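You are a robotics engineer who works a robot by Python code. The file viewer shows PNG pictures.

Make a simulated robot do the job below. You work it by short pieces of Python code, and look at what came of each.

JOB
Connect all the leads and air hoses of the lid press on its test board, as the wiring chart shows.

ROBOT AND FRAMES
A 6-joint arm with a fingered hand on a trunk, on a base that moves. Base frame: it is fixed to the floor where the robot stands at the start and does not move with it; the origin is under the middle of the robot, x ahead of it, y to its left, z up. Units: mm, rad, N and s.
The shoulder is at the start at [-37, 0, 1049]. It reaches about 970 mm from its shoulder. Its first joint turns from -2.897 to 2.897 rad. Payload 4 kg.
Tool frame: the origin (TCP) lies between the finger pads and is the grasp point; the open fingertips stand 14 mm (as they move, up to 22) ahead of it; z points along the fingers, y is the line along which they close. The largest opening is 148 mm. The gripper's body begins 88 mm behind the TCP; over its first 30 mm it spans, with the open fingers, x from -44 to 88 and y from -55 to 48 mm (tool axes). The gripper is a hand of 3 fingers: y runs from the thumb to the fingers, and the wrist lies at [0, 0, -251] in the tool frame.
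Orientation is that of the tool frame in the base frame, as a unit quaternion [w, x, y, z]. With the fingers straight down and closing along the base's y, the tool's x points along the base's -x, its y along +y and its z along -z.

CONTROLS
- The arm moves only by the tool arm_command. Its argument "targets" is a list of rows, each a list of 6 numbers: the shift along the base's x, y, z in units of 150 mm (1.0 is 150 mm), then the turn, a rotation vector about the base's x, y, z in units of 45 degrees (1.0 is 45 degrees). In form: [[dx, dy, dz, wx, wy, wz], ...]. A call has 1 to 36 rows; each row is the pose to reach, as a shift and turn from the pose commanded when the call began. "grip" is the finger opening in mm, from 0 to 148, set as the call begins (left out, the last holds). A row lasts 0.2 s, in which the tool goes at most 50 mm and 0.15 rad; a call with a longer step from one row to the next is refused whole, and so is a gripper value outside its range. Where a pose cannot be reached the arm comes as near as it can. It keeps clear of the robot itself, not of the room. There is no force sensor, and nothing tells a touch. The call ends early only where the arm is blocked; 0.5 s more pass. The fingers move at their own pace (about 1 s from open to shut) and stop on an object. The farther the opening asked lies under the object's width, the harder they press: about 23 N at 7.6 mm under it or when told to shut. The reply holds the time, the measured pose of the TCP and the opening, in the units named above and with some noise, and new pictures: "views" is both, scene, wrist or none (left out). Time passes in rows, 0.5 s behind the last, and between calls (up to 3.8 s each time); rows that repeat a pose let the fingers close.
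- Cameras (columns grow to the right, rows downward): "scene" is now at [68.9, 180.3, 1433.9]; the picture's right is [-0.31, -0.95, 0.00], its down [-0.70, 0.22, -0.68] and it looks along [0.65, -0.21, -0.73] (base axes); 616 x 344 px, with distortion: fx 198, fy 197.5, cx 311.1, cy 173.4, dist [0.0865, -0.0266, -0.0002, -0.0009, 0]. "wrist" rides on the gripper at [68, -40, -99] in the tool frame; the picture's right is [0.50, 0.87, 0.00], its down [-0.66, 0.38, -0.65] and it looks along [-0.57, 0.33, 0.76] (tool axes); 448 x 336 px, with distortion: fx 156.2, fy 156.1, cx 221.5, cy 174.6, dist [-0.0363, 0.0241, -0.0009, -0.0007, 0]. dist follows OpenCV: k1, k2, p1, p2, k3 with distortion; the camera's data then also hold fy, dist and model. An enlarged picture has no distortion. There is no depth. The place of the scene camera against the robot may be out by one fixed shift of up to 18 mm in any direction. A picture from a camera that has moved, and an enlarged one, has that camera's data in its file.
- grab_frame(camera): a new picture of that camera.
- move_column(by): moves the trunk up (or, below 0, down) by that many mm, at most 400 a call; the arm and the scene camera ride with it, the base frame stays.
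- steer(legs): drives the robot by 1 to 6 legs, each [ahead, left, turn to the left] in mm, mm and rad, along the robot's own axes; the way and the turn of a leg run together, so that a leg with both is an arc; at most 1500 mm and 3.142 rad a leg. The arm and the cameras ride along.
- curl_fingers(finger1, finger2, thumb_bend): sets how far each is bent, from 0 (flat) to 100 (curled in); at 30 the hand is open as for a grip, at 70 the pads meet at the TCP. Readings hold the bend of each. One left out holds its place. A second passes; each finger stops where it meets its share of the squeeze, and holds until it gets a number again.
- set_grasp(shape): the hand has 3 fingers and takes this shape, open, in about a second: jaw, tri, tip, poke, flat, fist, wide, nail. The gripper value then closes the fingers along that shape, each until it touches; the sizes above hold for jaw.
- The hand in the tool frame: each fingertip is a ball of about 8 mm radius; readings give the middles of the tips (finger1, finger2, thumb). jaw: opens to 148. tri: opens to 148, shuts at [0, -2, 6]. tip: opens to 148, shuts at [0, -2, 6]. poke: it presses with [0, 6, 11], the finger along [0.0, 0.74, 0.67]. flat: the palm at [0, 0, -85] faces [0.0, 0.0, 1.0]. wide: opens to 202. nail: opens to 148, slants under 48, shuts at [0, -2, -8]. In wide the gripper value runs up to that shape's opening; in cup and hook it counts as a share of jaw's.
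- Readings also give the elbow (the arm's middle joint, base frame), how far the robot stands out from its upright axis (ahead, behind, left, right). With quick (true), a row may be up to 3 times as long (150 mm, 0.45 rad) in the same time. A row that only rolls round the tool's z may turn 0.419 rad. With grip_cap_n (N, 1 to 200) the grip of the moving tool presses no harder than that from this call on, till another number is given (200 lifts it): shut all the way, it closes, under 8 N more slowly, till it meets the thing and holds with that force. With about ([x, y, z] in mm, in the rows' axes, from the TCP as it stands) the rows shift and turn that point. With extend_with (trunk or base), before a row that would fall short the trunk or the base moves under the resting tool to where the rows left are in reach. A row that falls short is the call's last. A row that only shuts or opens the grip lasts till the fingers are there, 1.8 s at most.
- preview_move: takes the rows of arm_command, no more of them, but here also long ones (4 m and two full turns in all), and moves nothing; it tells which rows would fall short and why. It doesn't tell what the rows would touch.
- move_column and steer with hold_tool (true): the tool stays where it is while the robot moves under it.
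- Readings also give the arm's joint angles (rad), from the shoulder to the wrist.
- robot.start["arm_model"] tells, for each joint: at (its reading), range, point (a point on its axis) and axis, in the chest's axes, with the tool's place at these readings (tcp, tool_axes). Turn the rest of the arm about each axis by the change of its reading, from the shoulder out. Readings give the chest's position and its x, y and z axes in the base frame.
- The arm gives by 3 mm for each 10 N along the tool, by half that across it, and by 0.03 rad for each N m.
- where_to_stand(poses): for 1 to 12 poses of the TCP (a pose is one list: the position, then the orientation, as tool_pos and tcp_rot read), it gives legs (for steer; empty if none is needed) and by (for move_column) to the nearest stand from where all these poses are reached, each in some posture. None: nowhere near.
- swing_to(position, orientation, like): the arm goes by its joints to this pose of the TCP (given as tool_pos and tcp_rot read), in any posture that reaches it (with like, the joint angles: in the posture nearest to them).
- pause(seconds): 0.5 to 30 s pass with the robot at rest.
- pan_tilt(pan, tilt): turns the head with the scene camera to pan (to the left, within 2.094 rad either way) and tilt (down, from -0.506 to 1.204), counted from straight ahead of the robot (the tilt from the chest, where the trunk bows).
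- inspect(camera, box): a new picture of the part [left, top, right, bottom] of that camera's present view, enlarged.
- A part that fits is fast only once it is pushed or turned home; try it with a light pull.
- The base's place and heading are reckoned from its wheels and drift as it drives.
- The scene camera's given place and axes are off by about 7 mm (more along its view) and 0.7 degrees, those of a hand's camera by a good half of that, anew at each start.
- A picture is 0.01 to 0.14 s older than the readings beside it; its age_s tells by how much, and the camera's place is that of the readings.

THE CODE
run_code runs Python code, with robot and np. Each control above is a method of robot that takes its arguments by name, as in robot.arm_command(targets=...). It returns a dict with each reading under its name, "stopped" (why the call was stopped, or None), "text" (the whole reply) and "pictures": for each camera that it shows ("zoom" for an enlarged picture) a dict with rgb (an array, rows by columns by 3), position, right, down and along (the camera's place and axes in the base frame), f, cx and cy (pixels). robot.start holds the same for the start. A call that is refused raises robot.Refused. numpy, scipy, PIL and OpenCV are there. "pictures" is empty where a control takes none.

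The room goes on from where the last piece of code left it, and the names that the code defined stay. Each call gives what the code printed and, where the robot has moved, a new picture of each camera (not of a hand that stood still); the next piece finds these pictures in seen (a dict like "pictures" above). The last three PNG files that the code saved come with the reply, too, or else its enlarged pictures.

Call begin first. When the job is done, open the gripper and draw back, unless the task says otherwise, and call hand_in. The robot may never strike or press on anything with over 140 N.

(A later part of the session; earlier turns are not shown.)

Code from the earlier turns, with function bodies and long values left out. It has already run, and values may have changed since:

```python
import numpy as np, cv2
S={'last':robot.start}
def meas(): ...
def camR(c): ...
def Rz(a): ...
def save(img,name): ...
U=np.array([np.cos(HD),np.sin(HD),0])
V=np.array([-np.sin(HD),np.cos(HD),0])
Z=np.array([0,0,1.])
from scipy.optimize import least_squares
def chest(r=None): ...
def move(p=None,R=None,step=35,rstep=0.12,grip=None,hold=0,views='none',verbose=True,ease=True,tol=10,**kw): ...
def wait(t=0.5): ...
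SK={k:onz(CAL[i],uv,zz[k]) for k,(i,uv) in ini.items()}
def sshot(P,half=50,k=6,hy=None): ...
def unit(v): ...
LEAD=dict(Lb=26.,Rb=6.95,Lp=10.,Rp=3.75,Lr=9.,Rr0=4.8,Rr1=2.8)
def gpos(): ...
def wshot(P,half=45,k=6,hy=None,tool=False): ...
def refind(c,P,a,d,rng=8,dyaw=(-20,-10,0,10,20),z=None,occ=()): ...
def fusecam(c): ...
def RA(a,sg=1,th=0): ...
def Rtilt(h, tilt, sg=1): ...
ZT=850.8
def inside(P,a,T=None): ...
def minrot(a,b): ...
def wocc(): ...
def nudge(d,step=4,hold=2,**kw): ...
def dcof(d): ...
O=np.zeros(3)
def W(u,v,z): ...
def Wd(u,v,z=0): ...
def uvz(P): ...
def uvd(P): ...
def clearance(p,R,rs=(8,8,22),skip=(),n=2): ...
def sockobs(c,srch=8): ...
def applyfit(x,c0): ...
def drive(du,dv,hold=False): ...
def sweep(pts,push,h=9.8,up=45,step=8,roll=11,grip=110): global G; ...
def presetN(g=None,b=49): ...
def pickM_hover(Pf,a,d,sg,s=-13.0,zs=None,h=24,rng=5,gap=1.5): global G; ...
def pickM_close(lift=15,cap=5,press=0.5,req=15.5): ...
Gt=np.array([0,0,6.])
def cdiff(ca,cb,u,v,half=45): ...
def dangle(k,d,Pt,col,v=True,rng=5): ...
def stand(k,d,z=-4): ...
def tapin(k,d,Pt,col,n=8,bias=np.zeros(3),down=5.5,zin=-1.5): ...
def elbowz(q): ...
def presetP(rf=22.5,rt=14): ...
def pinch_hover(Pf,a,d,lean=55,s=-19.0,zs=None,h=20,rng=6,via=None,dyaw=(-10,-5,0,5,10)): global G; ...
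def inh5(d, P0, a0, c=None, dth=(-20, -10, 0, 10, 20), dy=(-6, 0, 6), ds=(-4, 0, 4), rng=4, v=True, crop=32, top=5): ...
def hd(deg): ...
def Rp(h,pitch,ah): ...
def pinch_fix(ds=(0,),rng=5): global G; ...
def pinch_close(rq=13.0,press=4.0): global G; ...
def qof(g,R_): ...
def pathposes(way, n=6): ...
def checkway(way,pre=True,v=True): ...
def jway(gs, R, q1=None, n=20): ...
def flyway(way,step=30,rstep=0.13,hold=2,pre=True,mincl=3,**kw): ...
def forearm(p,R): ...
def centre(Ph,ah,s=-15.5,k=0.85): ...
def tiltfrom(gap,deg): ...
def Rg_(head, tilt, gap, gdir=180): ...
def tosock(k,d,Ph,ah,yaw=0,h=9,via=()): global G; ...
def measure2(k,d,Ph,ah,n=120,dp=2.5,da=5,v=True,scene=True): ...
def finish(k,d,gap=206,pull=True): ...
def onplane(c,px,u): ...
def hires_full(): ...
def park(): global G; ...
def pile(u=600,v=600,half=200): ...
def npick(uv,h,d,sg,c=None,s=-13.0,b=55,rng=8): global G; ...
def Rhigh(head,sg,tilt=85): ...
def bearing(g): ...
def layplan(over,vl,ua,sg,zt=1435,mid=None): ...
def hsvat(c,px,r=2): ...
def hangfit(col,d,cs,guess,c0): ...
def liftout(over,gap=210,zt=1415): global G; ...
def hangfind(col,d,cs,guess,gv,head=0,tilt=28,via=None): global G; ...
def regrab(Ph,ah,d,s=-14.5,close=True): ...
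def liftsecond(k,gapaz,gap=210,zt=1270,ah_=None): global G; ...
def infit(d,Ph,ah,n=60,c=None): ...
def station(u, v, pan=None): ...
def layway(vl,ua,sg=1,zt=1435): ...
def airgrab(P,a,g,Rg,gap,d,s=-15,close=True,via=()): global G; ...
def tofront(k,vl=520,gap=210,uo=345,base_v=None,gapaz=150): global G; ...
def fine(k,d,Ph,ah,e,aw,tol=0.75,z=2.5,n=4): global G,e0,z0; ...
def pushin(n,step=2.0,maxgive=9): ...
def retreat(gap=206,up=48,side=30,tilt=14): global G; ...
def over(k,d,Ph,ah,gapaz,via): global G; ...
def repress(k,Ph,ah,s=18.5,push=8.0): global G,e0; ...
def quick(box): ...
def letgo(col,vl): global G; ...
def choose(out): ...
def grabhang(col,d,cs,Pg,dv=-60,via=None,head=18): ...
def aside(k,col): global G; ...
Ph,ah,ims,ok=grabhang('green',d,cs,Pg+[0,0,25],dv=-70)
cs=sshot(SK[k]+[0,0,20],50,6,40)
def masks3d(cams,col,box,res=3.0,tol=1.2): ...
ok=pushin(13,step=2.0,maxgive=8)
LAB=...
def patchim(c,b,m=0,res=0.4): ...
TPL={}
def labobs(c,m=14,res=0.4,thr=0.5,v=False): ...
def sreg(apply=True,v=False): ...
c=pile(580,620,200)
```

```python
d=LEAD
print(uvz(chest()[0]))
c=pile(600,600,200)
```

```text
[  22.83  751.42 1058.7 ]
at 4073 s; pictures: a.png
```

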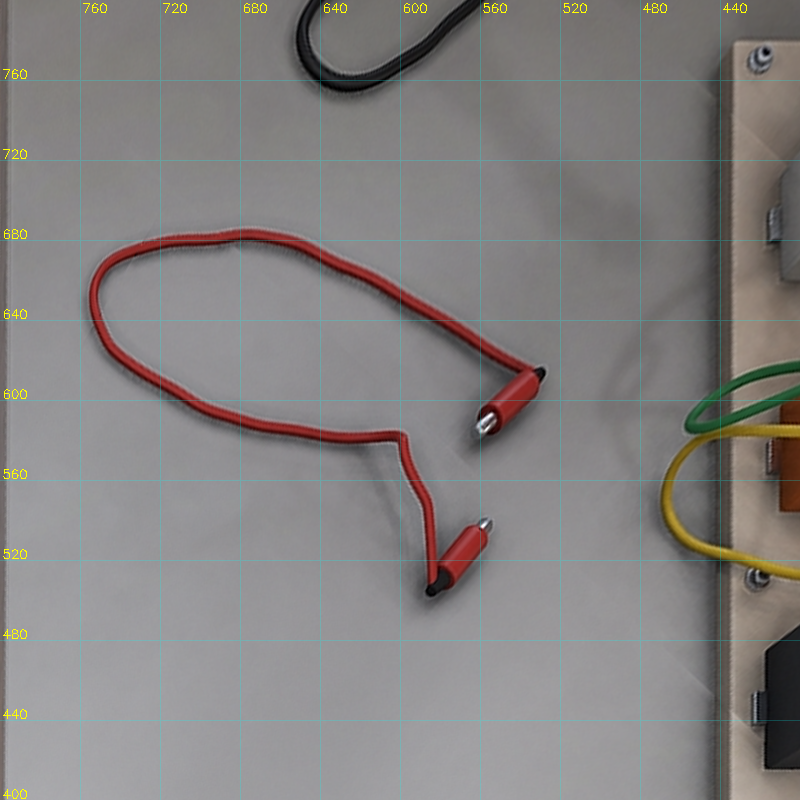

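```python
im=npick((592,555),137,d,1,c,s=-12); save(im,'a.png')
```

```text
plug [590.08 555.53 857.55] [-0.68  0.73  0.  ] [(78, 60)] score 7.1
way margin 0.88 j2min 0.03 (60.0, 'table', 'f2') q [ 0.39  0.52  0.    1.42  0.08  1.04 -1.16] | every row is in reach 
preset [[12.4, 7.0, -9.4], [-11.8, 6.9, -7.8], [-0.1, -24.5, -1.9]]
plug [592.18 553.36 857.65] [-0.68  0.74  0.  ] [(72, 61)] score 7.5
hover corr [ 2.2 -2.   0. ] zerr -0.9 clear [(20.8, 'apron', 'f1'), (68.6, 'board', 'f3')]
at 4088 s; pictures: scene, wrist, a.png
```

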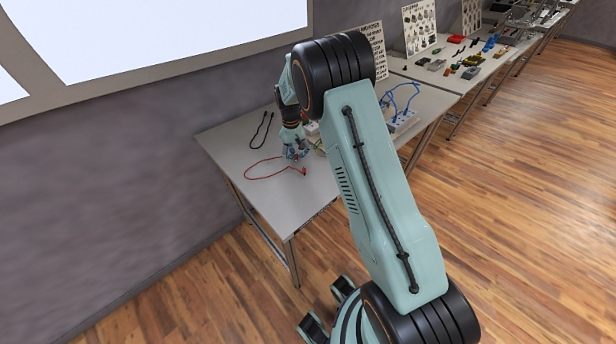

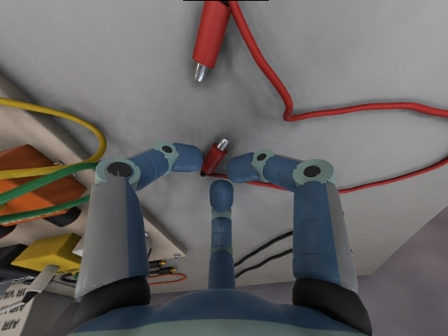

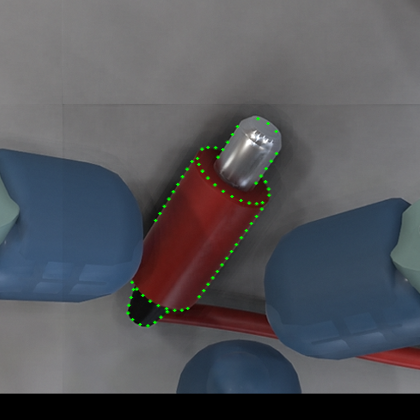

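```python
k_=S['pk']; k_['g']=k_['g']+1.5*k_['a']; k_['s']=-10.5
Ph,ah,im,c=pickM_close(); G=Ph-13*ah; save(im,'a.png')
```

```text
down [[12.4, 7.0, -9.4], [-11.8, 6.9, -7.8], [0.4, -27.6, -5.0]] [-0.02 -0.7  -2.  ]
stage1 [[15.4, 8.5, -8.4], [-12.7, 7.8, -9.4], [-0.3, -14.7, -7.6]] 16.3
shut [[11.8, 8.0, -8.3], [-12.6, 8.2, -9.9], [0.5, -15.6, -8.8]] [ 0.79 -1.37  0.8 ] tip h [8.2 9.8 8.5]
up [[10.2, 7.5, -9.7], [-12.6, 8.2, -9.9], [-0.6, -15.4, -8.1]]
P [ 9.2 -3.1 -5.4] a [ 1.    0.   -0.06] th -3 s [  1.3 -21.5  -9.7] perp [-4.3 -5.8 -3.3] D [11.4 12.7 12.7] in [ 7.5 -3.8  4.5] [(17, 16)] sc 1.8
at 4095 s; pictures: scene, wrist, a.png
```

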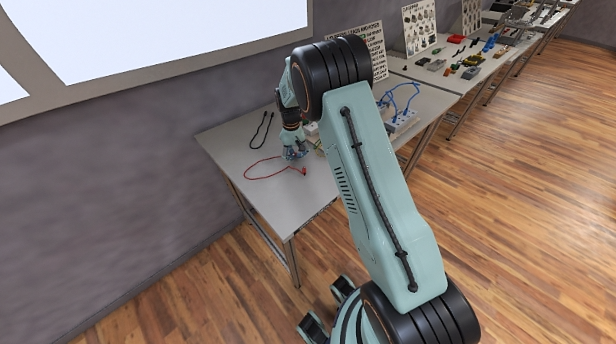

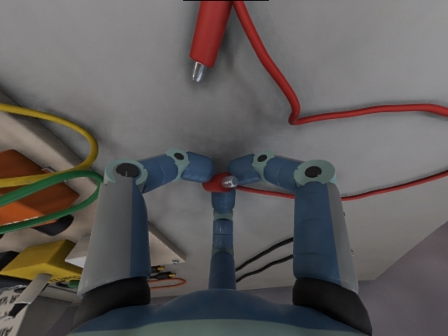

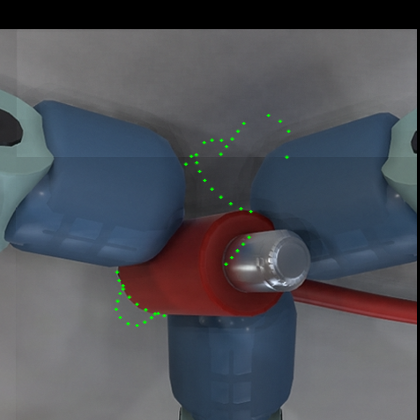

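```python
a0=unit(np.array([0.6,0.15,-0.75])); 
P_,a_,im=infit(d,np.array([6,-1,-18.]),a0); 
print(inside(P_,a_)); save(im,'a.png'); print(S['last']['fingertips'])
c=sshot(gpos(),25,6,22); save(c['rgb'],'b.png')
```

```text
in hand [  8.   -1.5 -21.7] [ 0.79  0.12 -0.61] th -37 s [ -4.5 -22.2 -16.6] [(47, 45)] [6.7, 2.7, 1.5, 1.3] [[10.2, 7.5, -9.7], [-12.6, 8.2, -9.9], [-0.6, -15.4, -8.1]]
[11.49  8.22 -1.1 ]
[[10.2, 7.5, -9.7], [-12.6, 8.2, -9.9], [-0.6, -15.4, -8.1]]
at 4095 s; pictures: a.png, b.png
```

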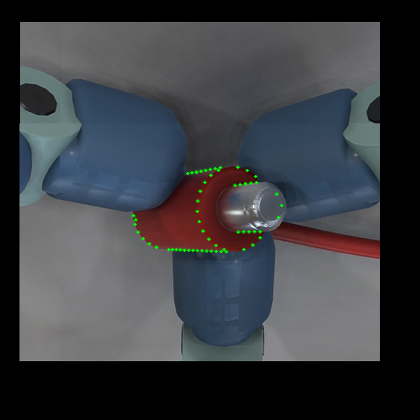

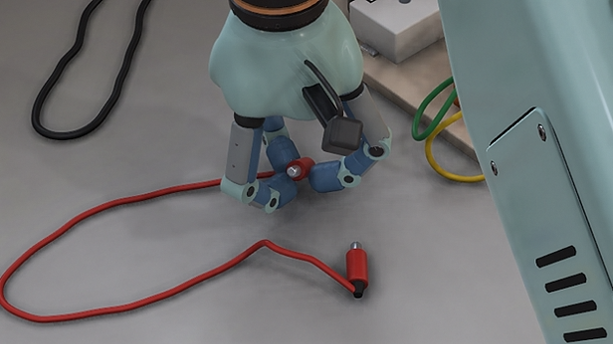

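```python
G=np.zeros(3)
nudge([0,0,-13.5],step=6,hold=1)
move(grip=26,hold=4,verbose=False); wait(0.5); print(S['last']['fingertips'])
nudge([0,0,30],step=10,hold=1)
c=fusecam(wshot(W(595,550,ZT+7),55,6,50)); save(c['rgb'],'a.png')
c2=sshot(W(595,550,ZT),25,6,22); save(c2['rgb'],'b.png')
```

```text
[[18.8, 10.5, -8.8], [-18.9, 9.8, -8.4], [0.4, -21.2, -8.1]]
at 4100 s; pictures: scene, wrist, a.png, b.png
```

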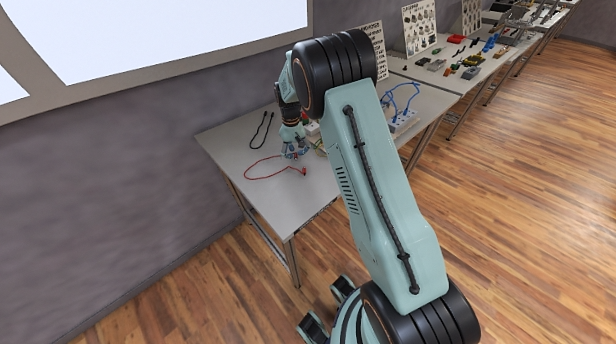

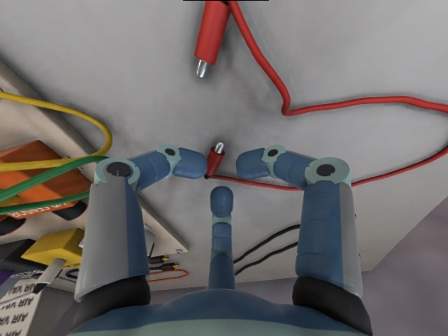

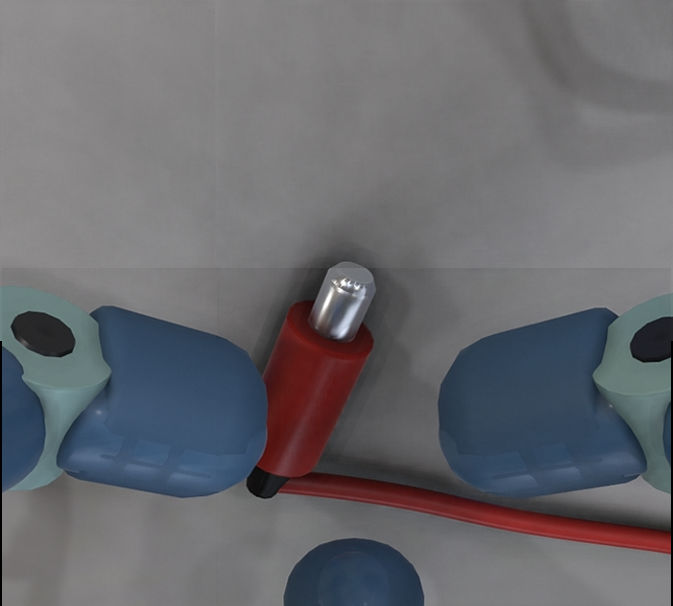

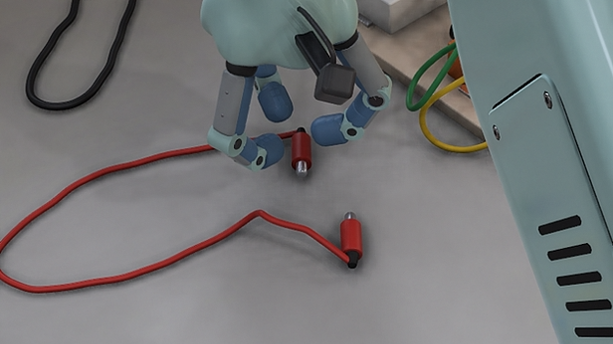

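```python
P,a=refind(c,W(592,553,ZT+6.8),hd(137),d,rng=8,dyaw=(-15,-10,-5,0,5,10,15),occ=wocc(),z=ZT+d['Rb']-0.1)
presetN(11,b=55)
im=pickM_hover(P,a,d,1,s=-13.3,gap=1.0,rng=5); save(im,'a.png')
```

```text
plug [598.56 547.22 857.65] [-0.78  0.63  0.  ] [(67, 56)] score 7.2
preset [[11.7, 6.8, -8.4], [-12.1, 6.3, -8.2], [0.3, -26.2, -1.7]]
plug [598.93 548.01 857.65] [-0.78  0.63  0.  ] [(76, 66)] score 7.5
hover corr [-0.86 -0.12  0.  ] zerr -0.5 clear [(20.8, 'apron', 'f1'), (56.8, 'board', 'f3')]
at 4106 s; pictures: scene, wrist, a.png
```

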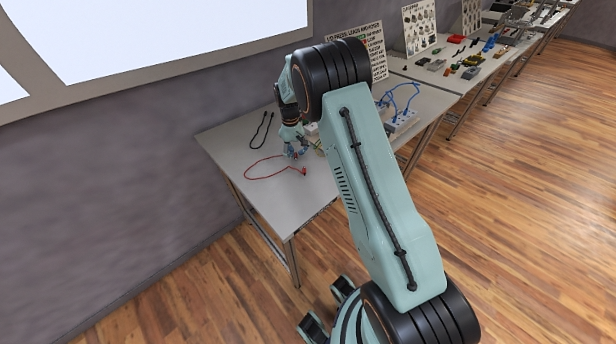

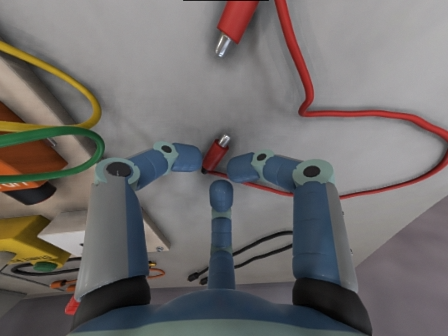

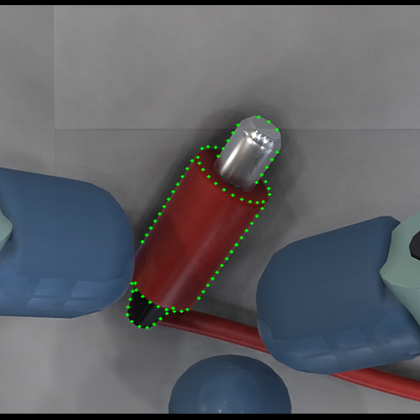

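```python
Ph,ah,im,c=pickM_close(); G=Ph-13*ah; save(im,'a.png')
```

```text
down [[11.7, 6.8, -8.4], [-12.3, 6.2, -7.8], [0.6, -25.4, -5.5]] [-0.49 -0.95 -1.6 ]
stage1 [[13.6, 7.9, -8.1], [-12.9, 7.6, -8.3], [0.7, -16.2, -8.0]] 16.4
shut [[11.4, 6.8, -8.3], [-12.1, 7.2, -9.7], [0.7, -16.2, -8.0]] [ 0.67 -0.23  1.6 ] tip h [ 8.9 10.4  8.5]
up [[9.9, 6.3, -9.7], [-12.0, 8.5, -8.7], [0.7, -14.0, -9.4]]
P [ 11.5  -3.2 -10.6] a [ 0.99  0.02 -0.17] th -10 s [ -1.6 -23.3 -11. ] perp [ 0.6 -2.  -0.6] D [ 9.5 12.3 10.6] in [7.2 0.  1.3] [(18, 13)] sc 1.3
at 4113 s; pictures: scene, wrist, a.png
```

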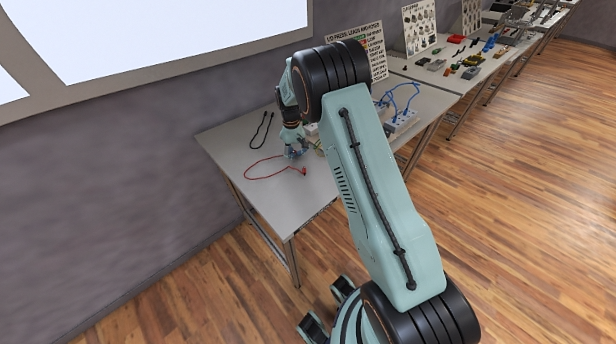

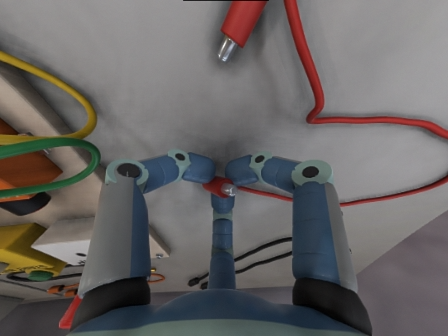

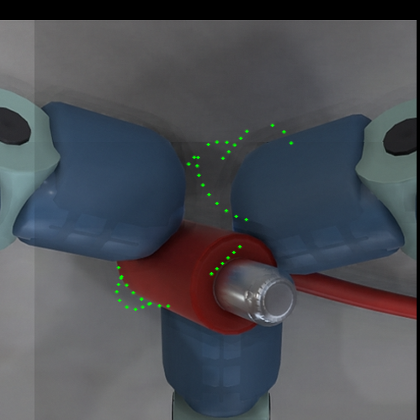

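```python
a0=unit(np.array([0.72,0.2,-0.65])); 
P_,a_,im=infit(d,np.array([8,0,-22.]),a0); 
print(inside(P_,a_)); save(im,'a.png'); print(S['last']['fingertips'], S['last']['joint angles'])
```

```text
in hand [  5.6  -0.5 -25. ] [ 0.66  0.17 -0.73] th -47 s [ -7.2 -22.  -16.9] [(46, 46)] [6.2, 6.2, 6.2, 6.2] [[9.9, 6.3, -9.7], [-12.0, 8.5, -8.7], [0.7, -14.0, -9.4]]
[11.7  10.02 -2.58]
[[9.9, 6.3, -9.7], [-12.0, 8.5, -8.7], [0.7, -14.0, -9.4]] [0.377, 0.634, 0.0, 1.398, 0.087, 0.946, -1.307]
at 4113 s; pictures: a.png
```

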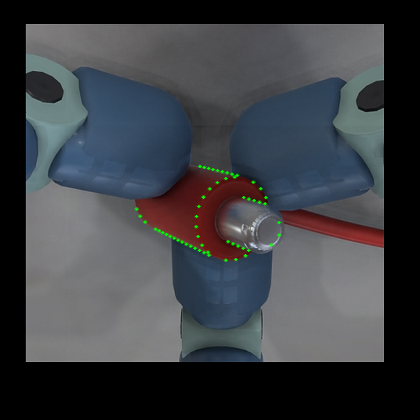

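```python
G=np.zeros(3)
nudge([0,0,40],step=12,hold=1); wait(8)
P_,a_,im=infit(d,P_,a_); print(inside(P_,a_)); save(im,'a.png')
c2=sshot(gpos(),25,6,22); save(c2['rgb'],'b.png')
```

```text
in hand [  5.6  -0.4 -25.1] [ 0.66  0.17 -0.73] th -47 s [ -7.3 -22.1 -17.1] [(47, 46)] [6.6, 6.6, 6.5, 4.4] [[9.9, 6.3, -9.7], [-12.0, 8.5, -8.7], [0.7, -14.0, -9.4]]
[11.69 10.03 -2.55]
at 4122 s; pictures: scene, wrist, a.png, b.png
```

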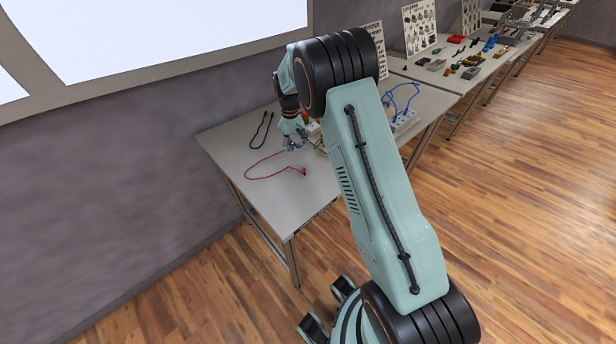

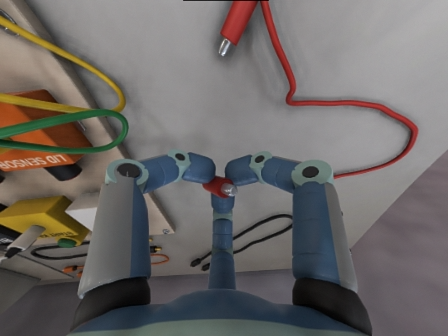

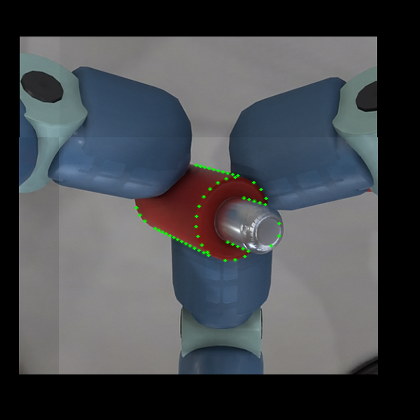

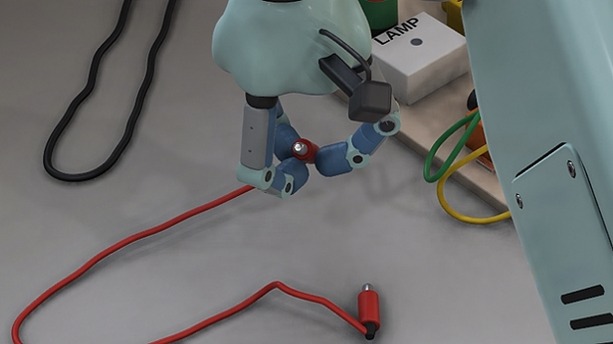

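```python
G=np.array([0,-3,-8.])
way=[(W(600,560,1000),Rtilt(hd(125),-15,1)),(W(570,575,1150),Rtilt(hd(85),-40,1)),(W(540,575,1300),Rtilt(hd(48),-60,1)),(W(520,572,1440),Rtilt(hd(22),-75,1))]
r=flyway(way,hold=3)
P_,a_,im=infit(d,P_,a_); save(im,'a.png')
c2=sshot(W(520,572,1130),95,3,120); save(c2['rgb'],'b.png')
```

```text
way margin 0.16 j2min -0.13 (96.3, 'table', 'f2') q [ 1.02 -0.13  0.    1.49  1.44  1.41  0.17] | every row is in reach 
at [ 520.  572. 1440.] err [-0.01 -0.17 -1.83] grip 13.2 q [ 1.02 -0.13  0.    1.49  1.44  1.41  0.17]
in hand [  5.   -0.4 -25.8] [ 0.62  0.19 -0.76] th -49 s [ -9.  -21.8 -17.8] [(45, 38)] [6.5, 6.5, 6.5, 6.5] [[8.5, 5.9, -9.4], [-12.0, 8.5, -8.7], [0.7, -14.0, -9.4]]
at 4135 s; pictures: scene, wrist, a.png, b.png
```

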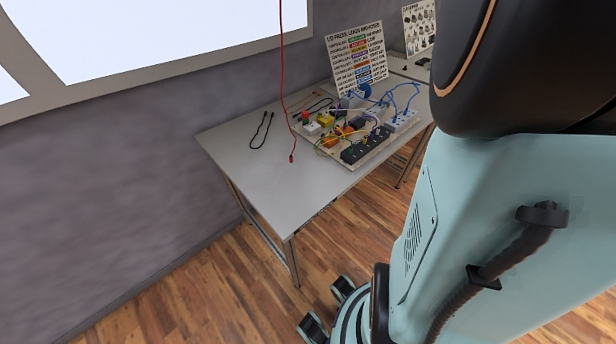

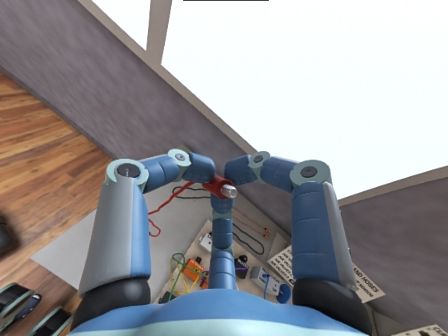

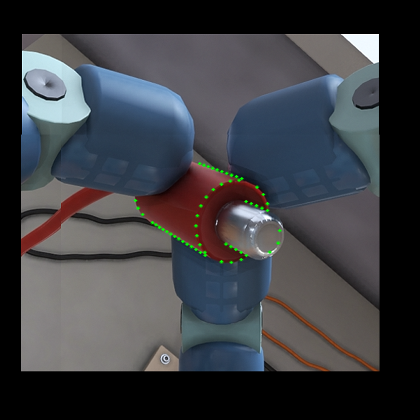

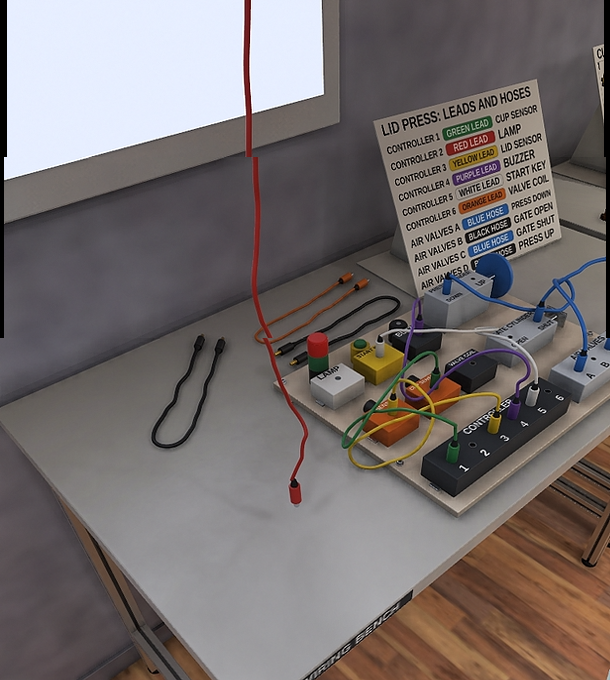

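```python
vl=508
way=layway(vl,648); way[-1]=(W(648,vl,ZT+10.5),RA(U,1))
r=flyway(way); nudge(-7*U)
cs,Pg,ims=letgo('red',vl); save(ims[0],'a.png'); save(ims[1],'b.png')
```

```text
way margin 0.04 j2min -0.18 (2.8, 'table', 'f1') q [0.41 0.78 0.   1.14 0.08 1.05 1.13] | every row is in reach 
Traceback (most recent call last):
  File "code510", line 3, in <module>
    r=flyway(way); nudge(-7*U)
  File "code397", line 2, in flyway
    ps,cl,txt=checkway(way,pre); assert cl[0]>=mincl,('clearance',cl); assert 'would fall short' not in txt,txt
                                        ^^^^^^^^^^^^
AssertionError: ('clearance', (2.8, 'table', 'f1'))
at 4140 s; pictures: scene, wrist
```

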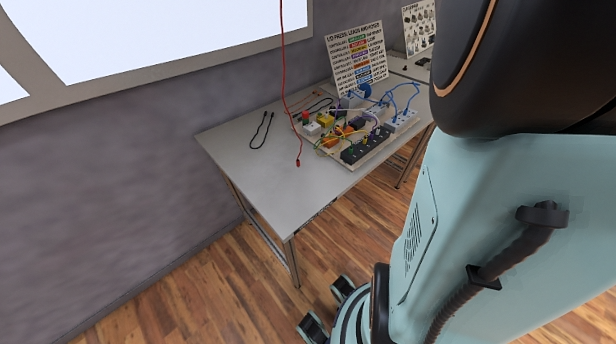

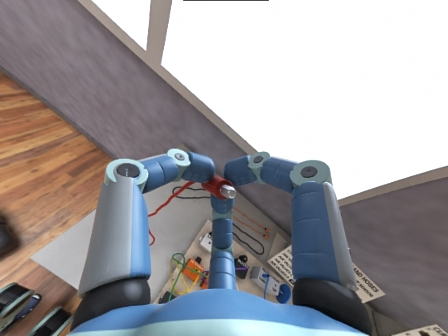

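```python
drive(-65,0)
way=layway(vl,648); way[-1]=(W(648,vl,ZT+11),RA(U,1))
r=flyway(way,mincl=2); nudge(-7*U); print(S['last']['fingertips'])
cs,Pg,ims=letgo('red',vl); save(ims[0],'a.png'); save(ims[1],'b.png')
```

```text
None ['robot x, y, heading: [212.4, 720.0, -0.236]']
chest [ -42.24  750.88 1058.9 ] tool [ 462.92  568.54 1437.  ]
way margin 0.15 j2min -0.14 (3.3, 'table', 'f1') q [0.37 1.02 0.   0.65 0.07 1.31 1.19] | every row is in reach 
at [648.  508.  861.8] err [-0.51  0.32 -0.5 ] grip 11.0 q [0.37 1.02 0.   0.66 0.06 1.3  1.2 ]
[[8.6, 5.5, -9.4], [-8.0, 5.2, -8.1], [0.6, -9.2, -8.4]]
way margin 0.67 j2min 0.63 (78.1, 'lid', 'f2') q [0.43 0.63 0.   1.06 0.08 1.3  1.13] | 
way margin 0.69 j2min 0.03 (106.9, 'Plid', 'f2') q [0.87 0.03 0.   1.69 0.25 0.88 0.88] | 
(array([285.93, 389.07]), np.float64(6.607056365447029)) [355.   525.83 544.63]
at 4170 s; pictures: scene, wrist, a.png, b.png
```

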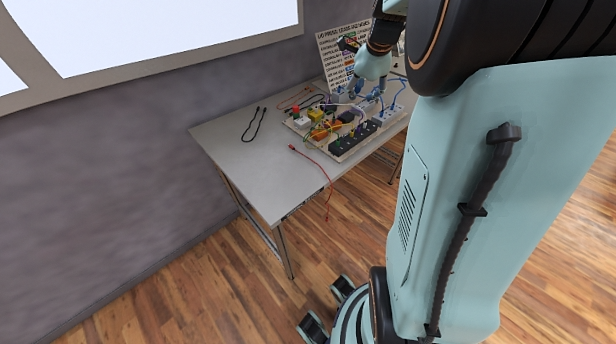

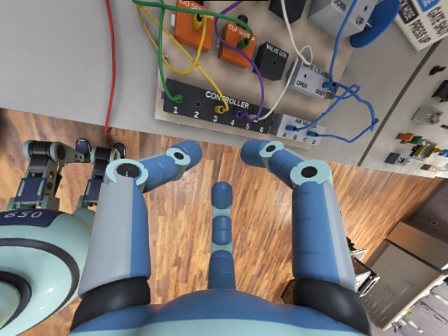

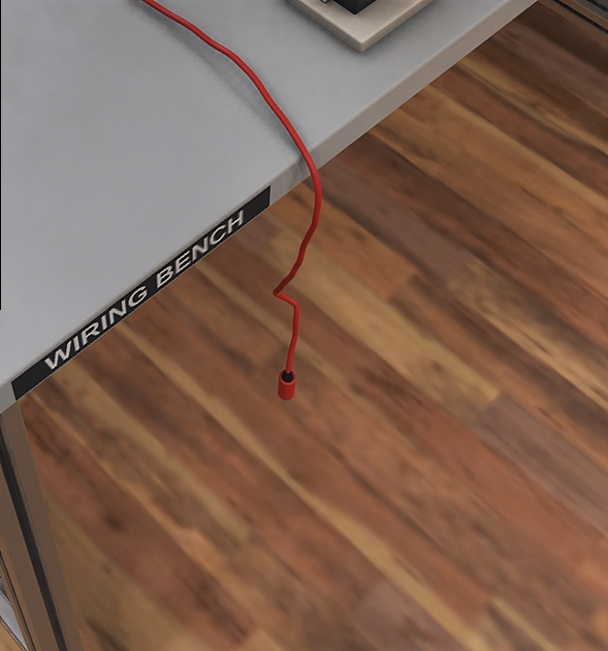

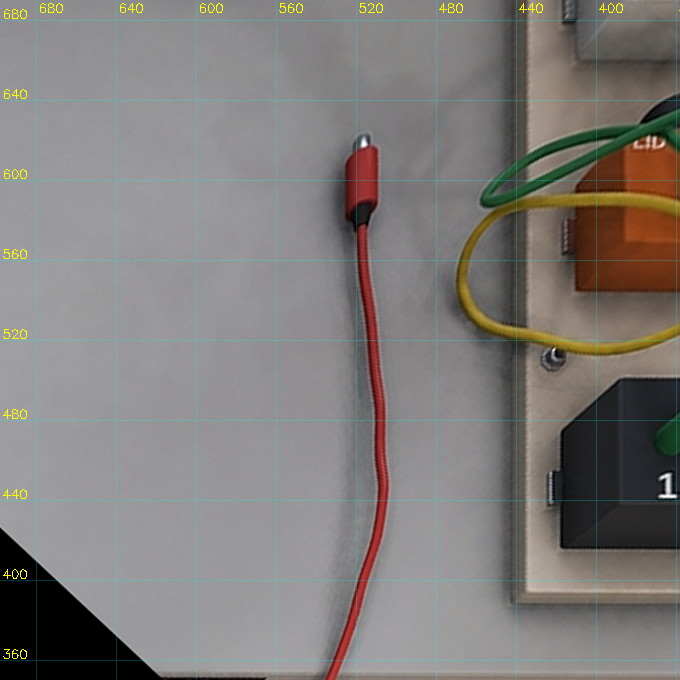

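```python
Ph,ah,ims,ok=grabhang('red',d,cs,Pg,via=[W(290,430,1000),W(272,450,820)]); print(ok); save(ims,'a.png')
```

```text
way margin 0.33 j2min 0.03 (43.8, 'table', 'f3') q [0.99 0.97 0.   2.12 1.85 0.64 1.11] | every row is in reach 
rough [350.02 532.81 562.79] [1.39, 1.39] [6.2, 6.8]
blobs [6.7, 6.6] [350.   532.61 562.21] [0.98, 0.98]
air [350.04 531.42 553.23] [-0.01 -0.   -1.  ] pitch 90 [0.19, 0.19] [(73, 67), (72, 36)]
[354. 526. 602.] 3.8 | [357. 521. 614.] 3.1 | [358. 517. 628.] 2.9 | [361. 516. 641.] 3.7 | [368. 515. 653.] 3.2 | [374. 522. 663.] 3.1 | [372. 526. 677.] 1.5 | [367. 531. 689.] 3.4 | [362. 531. 702.] 3.2 | [357. 532. 715.] 3.0 | [352. 537. 727.] -4.6 | [347. 545. 738.] -4.6 | [343. 553. 748.] -4.6 | [338. 565. 754.] -4.1 | [331. 571. 764.] -4.7 | [322. 575. 775.] -4.3 | 
take (22, np.int64(340), -135, 14.2, (26.7, 'legL', 'f2'), -145)
way margin 0.45 j2min 0.98 (60.6, 'legL', 'f2') q [0.76 1.12 0.   2.07 2.2  0.57 0.97] | every row is in reach 
one [ 3.8  3.2 21.3] [0.36 0.14 0.92] th 67 at tips: s -16.7 [-2.2  0.8] [(73, 65)] sc 7.1
closed [[10.5, 4.9, 4.3], [-9.8, 6.0, 3.9], [0.4, -12.0, 4.9]] [11.6 11.5 12. ]
one [-1.6  2.1 24.1] [0.2  0.06 0.98] th 78 at tips: s -18.5 [-5.4  1.1] [(30, 22)] sc 4.1
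inside [ 4.82 11.72  1.03]
True
Traceback (most recent call last):
  File "code512", line 1, in <module>
    Ph,ah,ims,ok=grabhang('red',d,cs,Pg,via=[W(290,430,1000),W(272,450,820)]); print(ok); save(ims,'a.png')
                                                                                          ~~~~^^^^^^^^^^^^^
  File "code7", line 3, in save
    Image.fromarray(np.ascontiguousarray(img).astype(np.uint8)).save(name)
                    ~~~~~~~~~~~~~~~~~~~~^^^^^
ValueError: setting an array element with a sequence. The requested array has an inhomogeneous shape after 2 dimensions. The detected shape was (3, 420) + inhomogeneous part.
at 4183 s; pictures: scene, wrist, 6726_zoom.png, 6727_zoom.png, 6728_zoom.png
```

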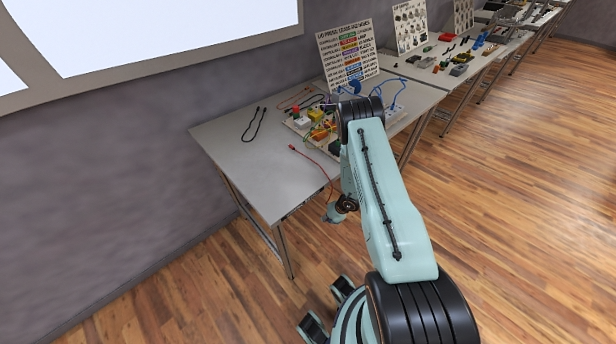

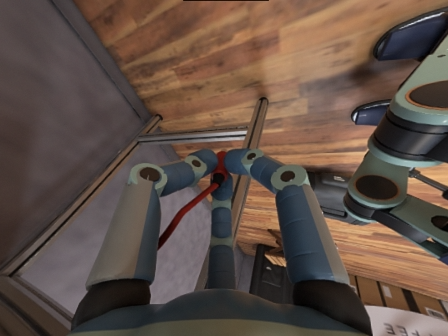

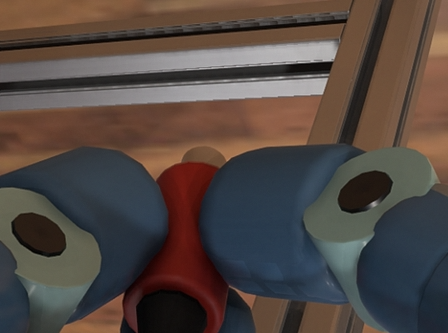

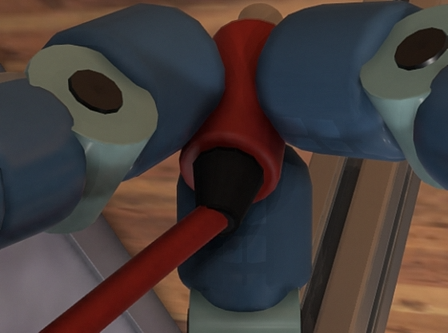

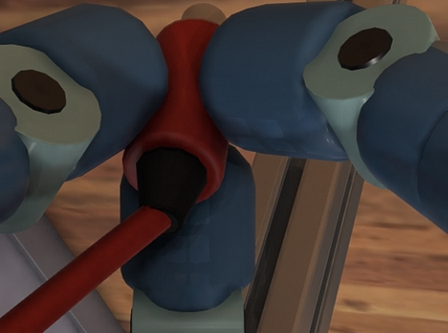

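```python
k='c2'
liftout((600,517))
tofront(k,vl=508,base_v=640,gapaz=140)
sreg()
a0=unit(ah+[0,0,0.5]); Ph,ah,im=infit(d,Gt+15*a0,a0); save(im,'a.png')
cs=sshot(SK[k]+[0,0,40],55,6,45); save(cs['rgb'],'b.png')
```

```text
way margin 0.25 j2min 0.61 (41.9, 'table', 'f3') q [0.85 0.61 0.   2.32 1.68 0.48 1.47] | every row is in reach 
way margin 0.22 j2min -0.19 (26.6, 'table', 'f3') q [ 0.65 -0.19  0.    2.12  0.15  0.78  2.44] | every row is in reach 
way margin 0.47 j2min -0.21 (179.4, 'Pc1', 'f1') q [0.7  0.04 0.   1.24 1.04 0.84 0.05] | every row is in reach 
at [ 600.  517. 1415.] err [ 2.9  -1.4  -2.25] grip 13.5 q [0.69 0.04 0.   1.24 1.04 0.83 0.05]
way margin 0.14 j2min -0.06 (473.1, 'Pc1', 'f2') q [ 1.43 -0.06  0.    1.56  1.58  1.86 -0.53] | every row is in reach 
sreg 11 [ 0.43 -2.06] rot 1.0 res [0.1 0.3 0.2 0.  0.4 0.2 0.4 0.1 0.2 0.1 0.1]
chest [ -42.64  644.43 1058.6 ]
way margin 0.18 j2min -0.16 (54.4, 'Pc3', 'f1') q [0.66 0.27 0.   1.69 0.13 1.05 1.04] | every row is in reach 
at [400.   358.91 985.  ] err [ 0.09 -0.41 -1.  ] grip 13.4 q [0.67 0.27 0.   1.69 0.13 1.05 1.03]
sreg 7 [0.03 0.09] rot 0.6 res [0.1 0.3 0.2 0.3 0.  0.  0.2]
in hand [-0.3 -0.1 18.9] [0.04 0.08 1.  ] th 85 s [-13.9 -14.7 -14.8] [(34, 28)] [4.8, 3.9, 3.9, 3.8] [[8.9, 5.3, 4.2], [-9.5, 5.4, 4.0], [0.4, -12.0, 4.9]]
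at 4222 s; pictures: scene, wrist, a.png, b.png
```

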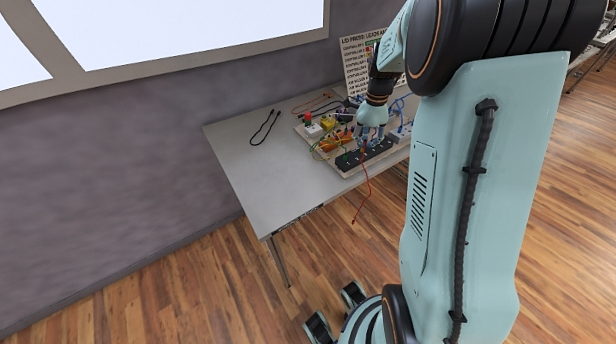

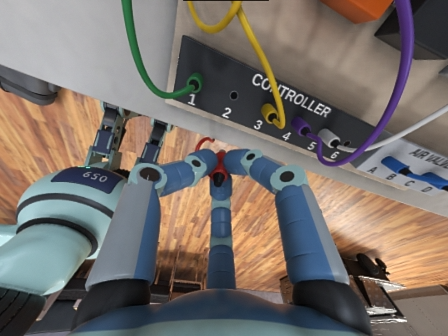

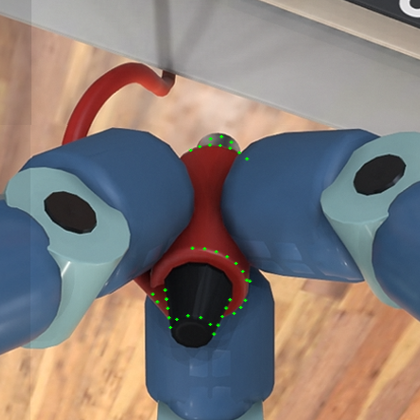

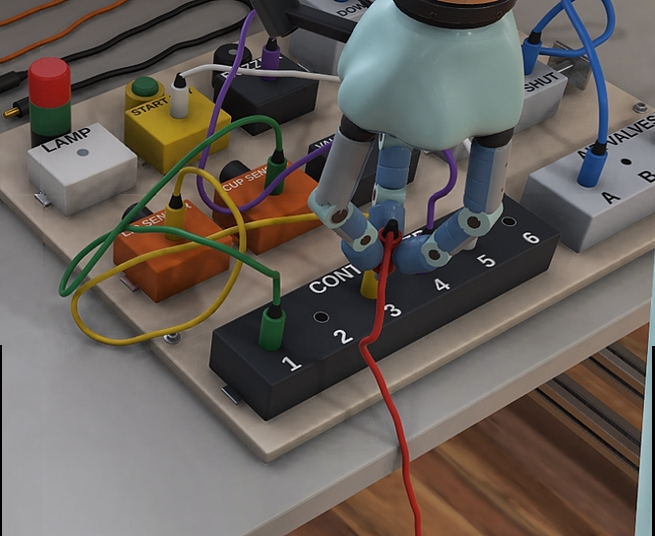

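```python
cw=wshot(SK[k]+[0,0,40],110,3,100)
for col in ['yellow','green']:
    Q=masks3d([cs,cw],col,(400,560,280,440,895,1010))
    Q2=np.unique((Q/9).round()*9,axis=0); print(col,len(Q),Q2.astype(int).tolist()[:70])
T=np.array(S['last']['fingertips'])
for yaw in range(-60,61,10):
    Ri=Rz(np.radians(yaw))@minrot(S['R']@ah,-Z)@S['R']; 
    az=[int(np.degrees(np.arctan2(*uvd(Ri@t)[1::-1]))) for t in T]
    print(yaw,az,clearance(SK[k]-Ri@Ph,Ri,np.hypot(T[:,0],T[:,1]),n=2))
print(uvz(SK[k])); save(cw['rgb'],'a.png')
```

```text
yellow 490 [[432, 315, 891], [432, 315, 900], [432, 315, 909], [432, 324, 909], [432, 324, 918], [441, 306, 891], [441, 306, 900], [441, 315, 891], [441, 315, 900], [441, 315, 909], [441, 315, 918], [441, 324, 900], [441, 324, 909], [441, 324, 918], [450, 297, 891], [450, 306, 891], [450, 306, 900], [450, 306, 909], [450, 315, 900], [450, 315, 909], [468, 342, 945], [468, 342, 954], [468, 351, 954], [477, 342, 945], [477, 342, 954], [477, 351, 945], [477, 351, 954], [477, 360, 945], [477, 360, 954], [477, 387, 954], [477, 387, 963], [477, 396, 918], [477, 396, 927], [477, 396, 936], [477, 396, 945], [477, 396, 954], [477, 396, 963], [477, 396, 972], [477, 405, 909], [477, 405, 918], [477, 405, 927], [477, 405, 963], [477, 405, 972], [486, 351, 945], [486, 360, 945], [486, 360, 954], [486, 369, 945], [486, 369, 954], [486, 369, 972], [486, 378, 945], [486, 378, 954], [486, 387, 909], [486, 387, 918], [486, 387, 927], [486, 387, 936], [486, 387, 945], [486, 387, 954], [486, 387, 963], [486, 396, 909], [486, 396, 918], [486, 396, 927], [486, 396, 936], [486, 396, 945], [486, 396, 954], [486, 405, 900], [486, 405, 909], [486, 405, 918], [486, 405, 954], [486, 405, 963], [486, 405, 972]]
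green 543 [[423, 405, 909], [423, 405, 918], [423, 405, 927], [423, 414, 909], [423, 414, 918], [423, 414, 927], [423, 414, 936], [423, 423, 918], [423, 423, 927], [423, 423, 936], [423, 423, 945], [423, 432, 927], [432, 396, 891], [432, 396, 900], [432, 396, 909], [432, 396, 918], [432, 396, 927], [432, 405, 900], [432, 405, 909], [432, 405, 918], [432, 405, 927], [432, 405, 936], [432, 405, 945], [432, 405, 954], [432, 405, 963], [432, 414, 909], [432, 414, 918], [432, 414, 927], [432, 414, 936], [432, 414, 945], [432, 414, 954], [432, 414, 963], [432, 414, 972], [432, 423, 936], [432, 423, 945], [432, 423, 972], [441, 396, 891], [441, 396, 900], [441, 396, 909], [441, 396, 918], [441, 396, 927], [441, 396, 936], [441, 396, 945], [441, 396, 954], [441, 405, 891], [441, 405, 900], [441, 405, 909], [441, 405, 918], [441, 405, 927], [441, 405, 936], [441, 405, 945], [441, 405, 954], [441, 405, 963], [441, 414, 963], [441, 414, 972], [441, 423, 972], [450, 396, 900], [450, 396, 909], [450, 396, 918], [450, 396, 927], [450, 396, 936], [450, 396, 945], [450, 396, 1008], [450, 405, 900], [450, 405, 909], [450, 405, 918], [450, 405, 954], [450, 405, 1008], [450, 423, 972], [450, 423, 981]]
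-60 [-99, 137, 18] [(-4.6, 'Pc3', 'f1'), (4.5, 'ctrl', 'f1')]
-50 [-89, 147, 28] [(-5.3, 'Pc3', 'f1'), (4.5, 'ctrl', 'f1')]
-40 [-79, 157, 38] [(-5.1, 'Pc3', 'f1'), (4.5, 'ctrl', 'f1')]
-30 [-69, 167, 48] [(-3.7, 'Pc3', 'f1'), (4.5, 'ctrl', 'f1')]
-20 [-59, 177, 58] [(0.9, 'Pc3', 'f1'), (4.5, 'ctrl', 'f1')]
-10 [-49, -172, 68] [(3.4, 'Pc1', 'f3'), (4.5, 'ctrl', 'f1')]
0 [-39, -162, 78] [(1.6, 'Pc1', 'f3'), (4.5, 'ctrl', 'f1')]
10 [-29, -152, 88] [(1.0, 'Pc1', 'f3'), (4.5, 'ctrl', 'f1')]
20 [-19, -142, 98] [(1.1, 'Pc1', 'f3'), (4.5, 'ctrl', 'f1')]
30 [-9, -132, 108] [(1.8, 'Pc1', 'f3'), (4.5, 'ctrl', 'f1')]
40 [0, -122, 118] [(0.6, 'Pc3', 'f2'), (4.2, 'Pc1', 'f3')]
50 [10, -112, 128] [(-1.7, 'Pc3', 'f2'), (4.5, 'ctrl', 'f1')]
60 [20, -102, 138] [(-2.3, 'Pc3', 'f2'), (4.5, 'ctrl', 'f1')]
[440.35 358.91 900.03]
at 4228 s; pictures: a.png
```

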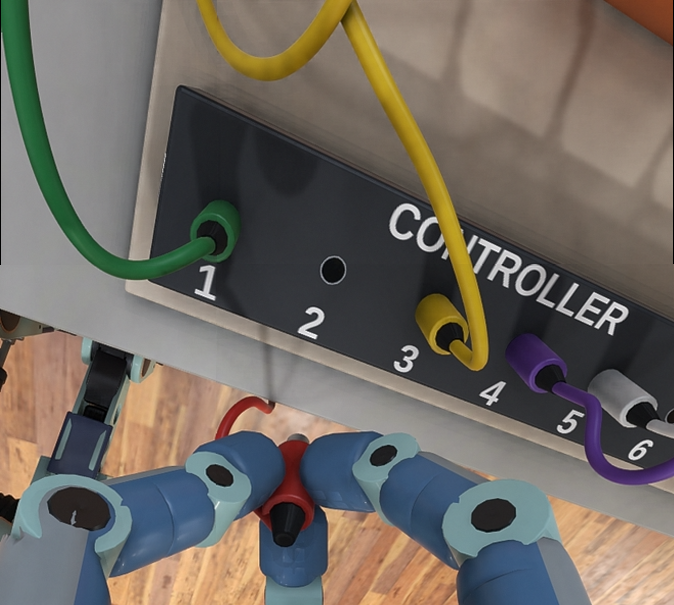

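```python
Ph,ah,e,aw,im=tosock(k,d,Ph,ah,yaw=-11,via=[W(425,359,975)]); save(im,'a.png')
```

```text
seat clearance [(3.7, 'Pc1', 'f3'), (4.5, 'ctrl', 'f1'), (5.8, 'Pc3', 'f1')]
TIP [3.66 0.91 6.78] axis [-0.02  0.03 -1.  ] [(33, 31), (38, 17)] sc [7.5, 7.3, 7.2, 7.2] alt tips [[3.5, 1.6, 6.8], [4.1, 1.1, 6.4]] s -14.2
at 4241 s; pictures: scene, wrist, a.png
```

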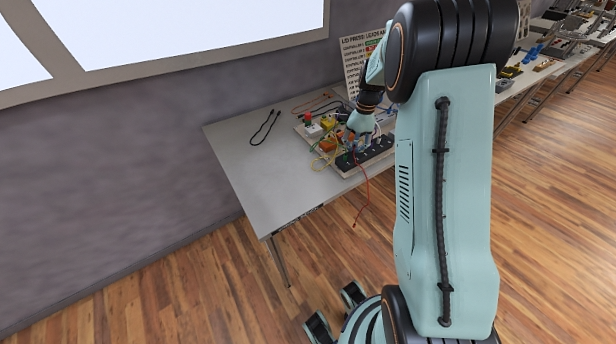

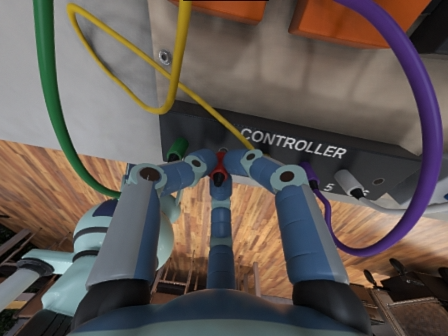

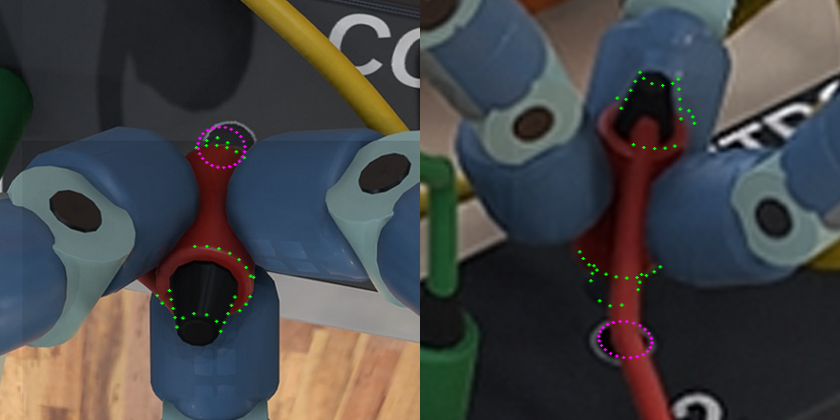

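```python
Ph,ah,e,aw,im=fine(k,d,Ph,ah,e,aw,z=3.0,n=3); save(im,'a.png')
```

```text
tip [-1.6  2.8  5.6] axis [-0.02  0.01] | tip [-0.2 -1.5  1.8] axis [ 0.01 -0.01] | tip [ 0.1 -0.5  2.5] axis [ 0.01 -0.02] |
at 4252 s; pictures: scene, wrist, a.png
```

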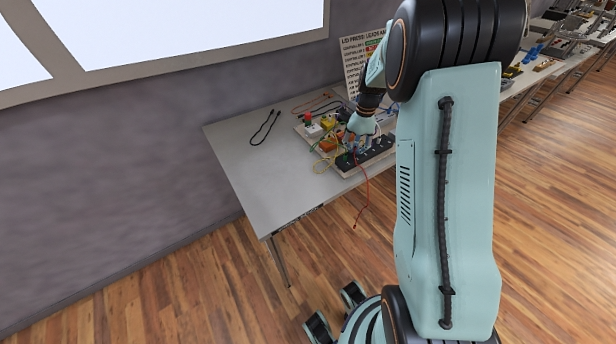

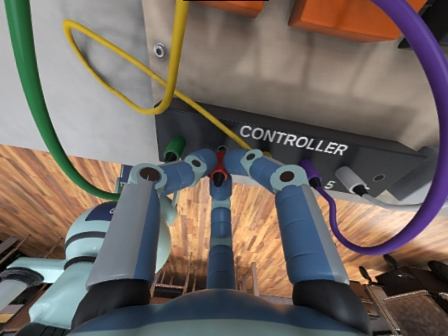

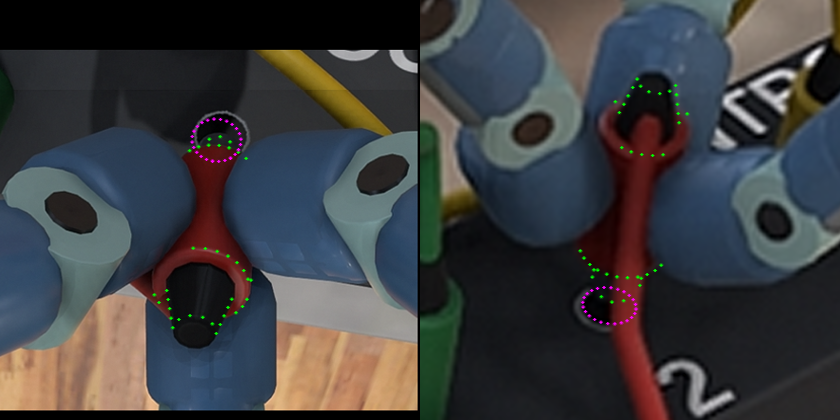

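```python
nudge(1.0*U+0.2*V,hold=3); e0=meas()[0]-S['p']
ok=pushin(13,2.0,8)
```

```text
depth/give 1.3/-1.1 3.8/-1.6 3.8/0.4 4.3/1.9 4.9/3.3 7.4/2.8 7.0/5.2 7.4/6.8 11.4/4.8 11.9/6.3 14.5/5.7 14.8/7.4 13.8/10.4 side [-0.8 -0.7] [[7.6, 5.1, 4.0], [-10.7, 5.1, 4.3], [0.1, -11.3, 3.9]]
at 4267 s; pictures: scene, wrist
```

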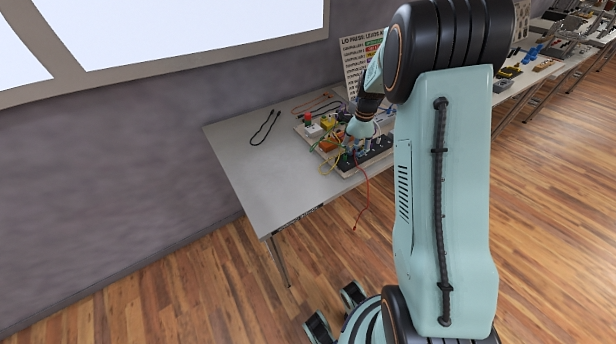

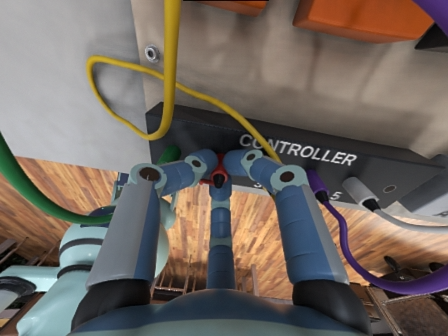

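```python
repress(k,Ph,ah,s=18,push=6)
im=finish(k,d,gap=210); save(im,'a.png')
cs,Pg=aside(k,'red'); save(cs['rgb'],'b.png')
```

```text
repress [[9.5, 6.0, 5.7], [-10.9, 6.6, 5.5], [-0.1, -11.7, 5.9]] -0.6/2.6 -0.3/4.3 -0.1/6.1 0.2/7.8
relaxed 1.4 pulled 1.8 pressed 1.1 [[9.9, 5.9, 5.6], [-10.0, 5.7, 6.2], [0.3, -12.2, 6.2]]
way margin 0.95 j2min 0.36 (1.6, 'Pc2', 'f1') q [0.62 0.36 0.   1.59 0.12 1.05 1.28] | 
way margin 0.76 j2min 0.37 (51.3, 'Pc2', 'f3') q [0.65 0.39 0.   1.37 0.11 1.25 1.27] | 
seat c2 shoulder over top -1.8 [(70, 47)] ['c6', 'coil', 'lamp', array([ 0.6, -0.4, -0.3])]
way margin 0.76 j2min 0.18 (82.6, 'Pc3', 'f2') q [1.08 0.18 0.   1.7  0.31 0.89 1.67] | every row is in reach 
sreg 11 [ 0.01 -0.14] rot -0.6 res [0.1 0.2 0.2 0.1 0.4 0.3 0.4 0.1 0.1 0.1 0.1]
(array([307.86, 481.57]), np.float64(5.721428303805025)) [355.   320.88 363.12]
at 4294 s; pictures: scene, wrist, a.png, b.png
```

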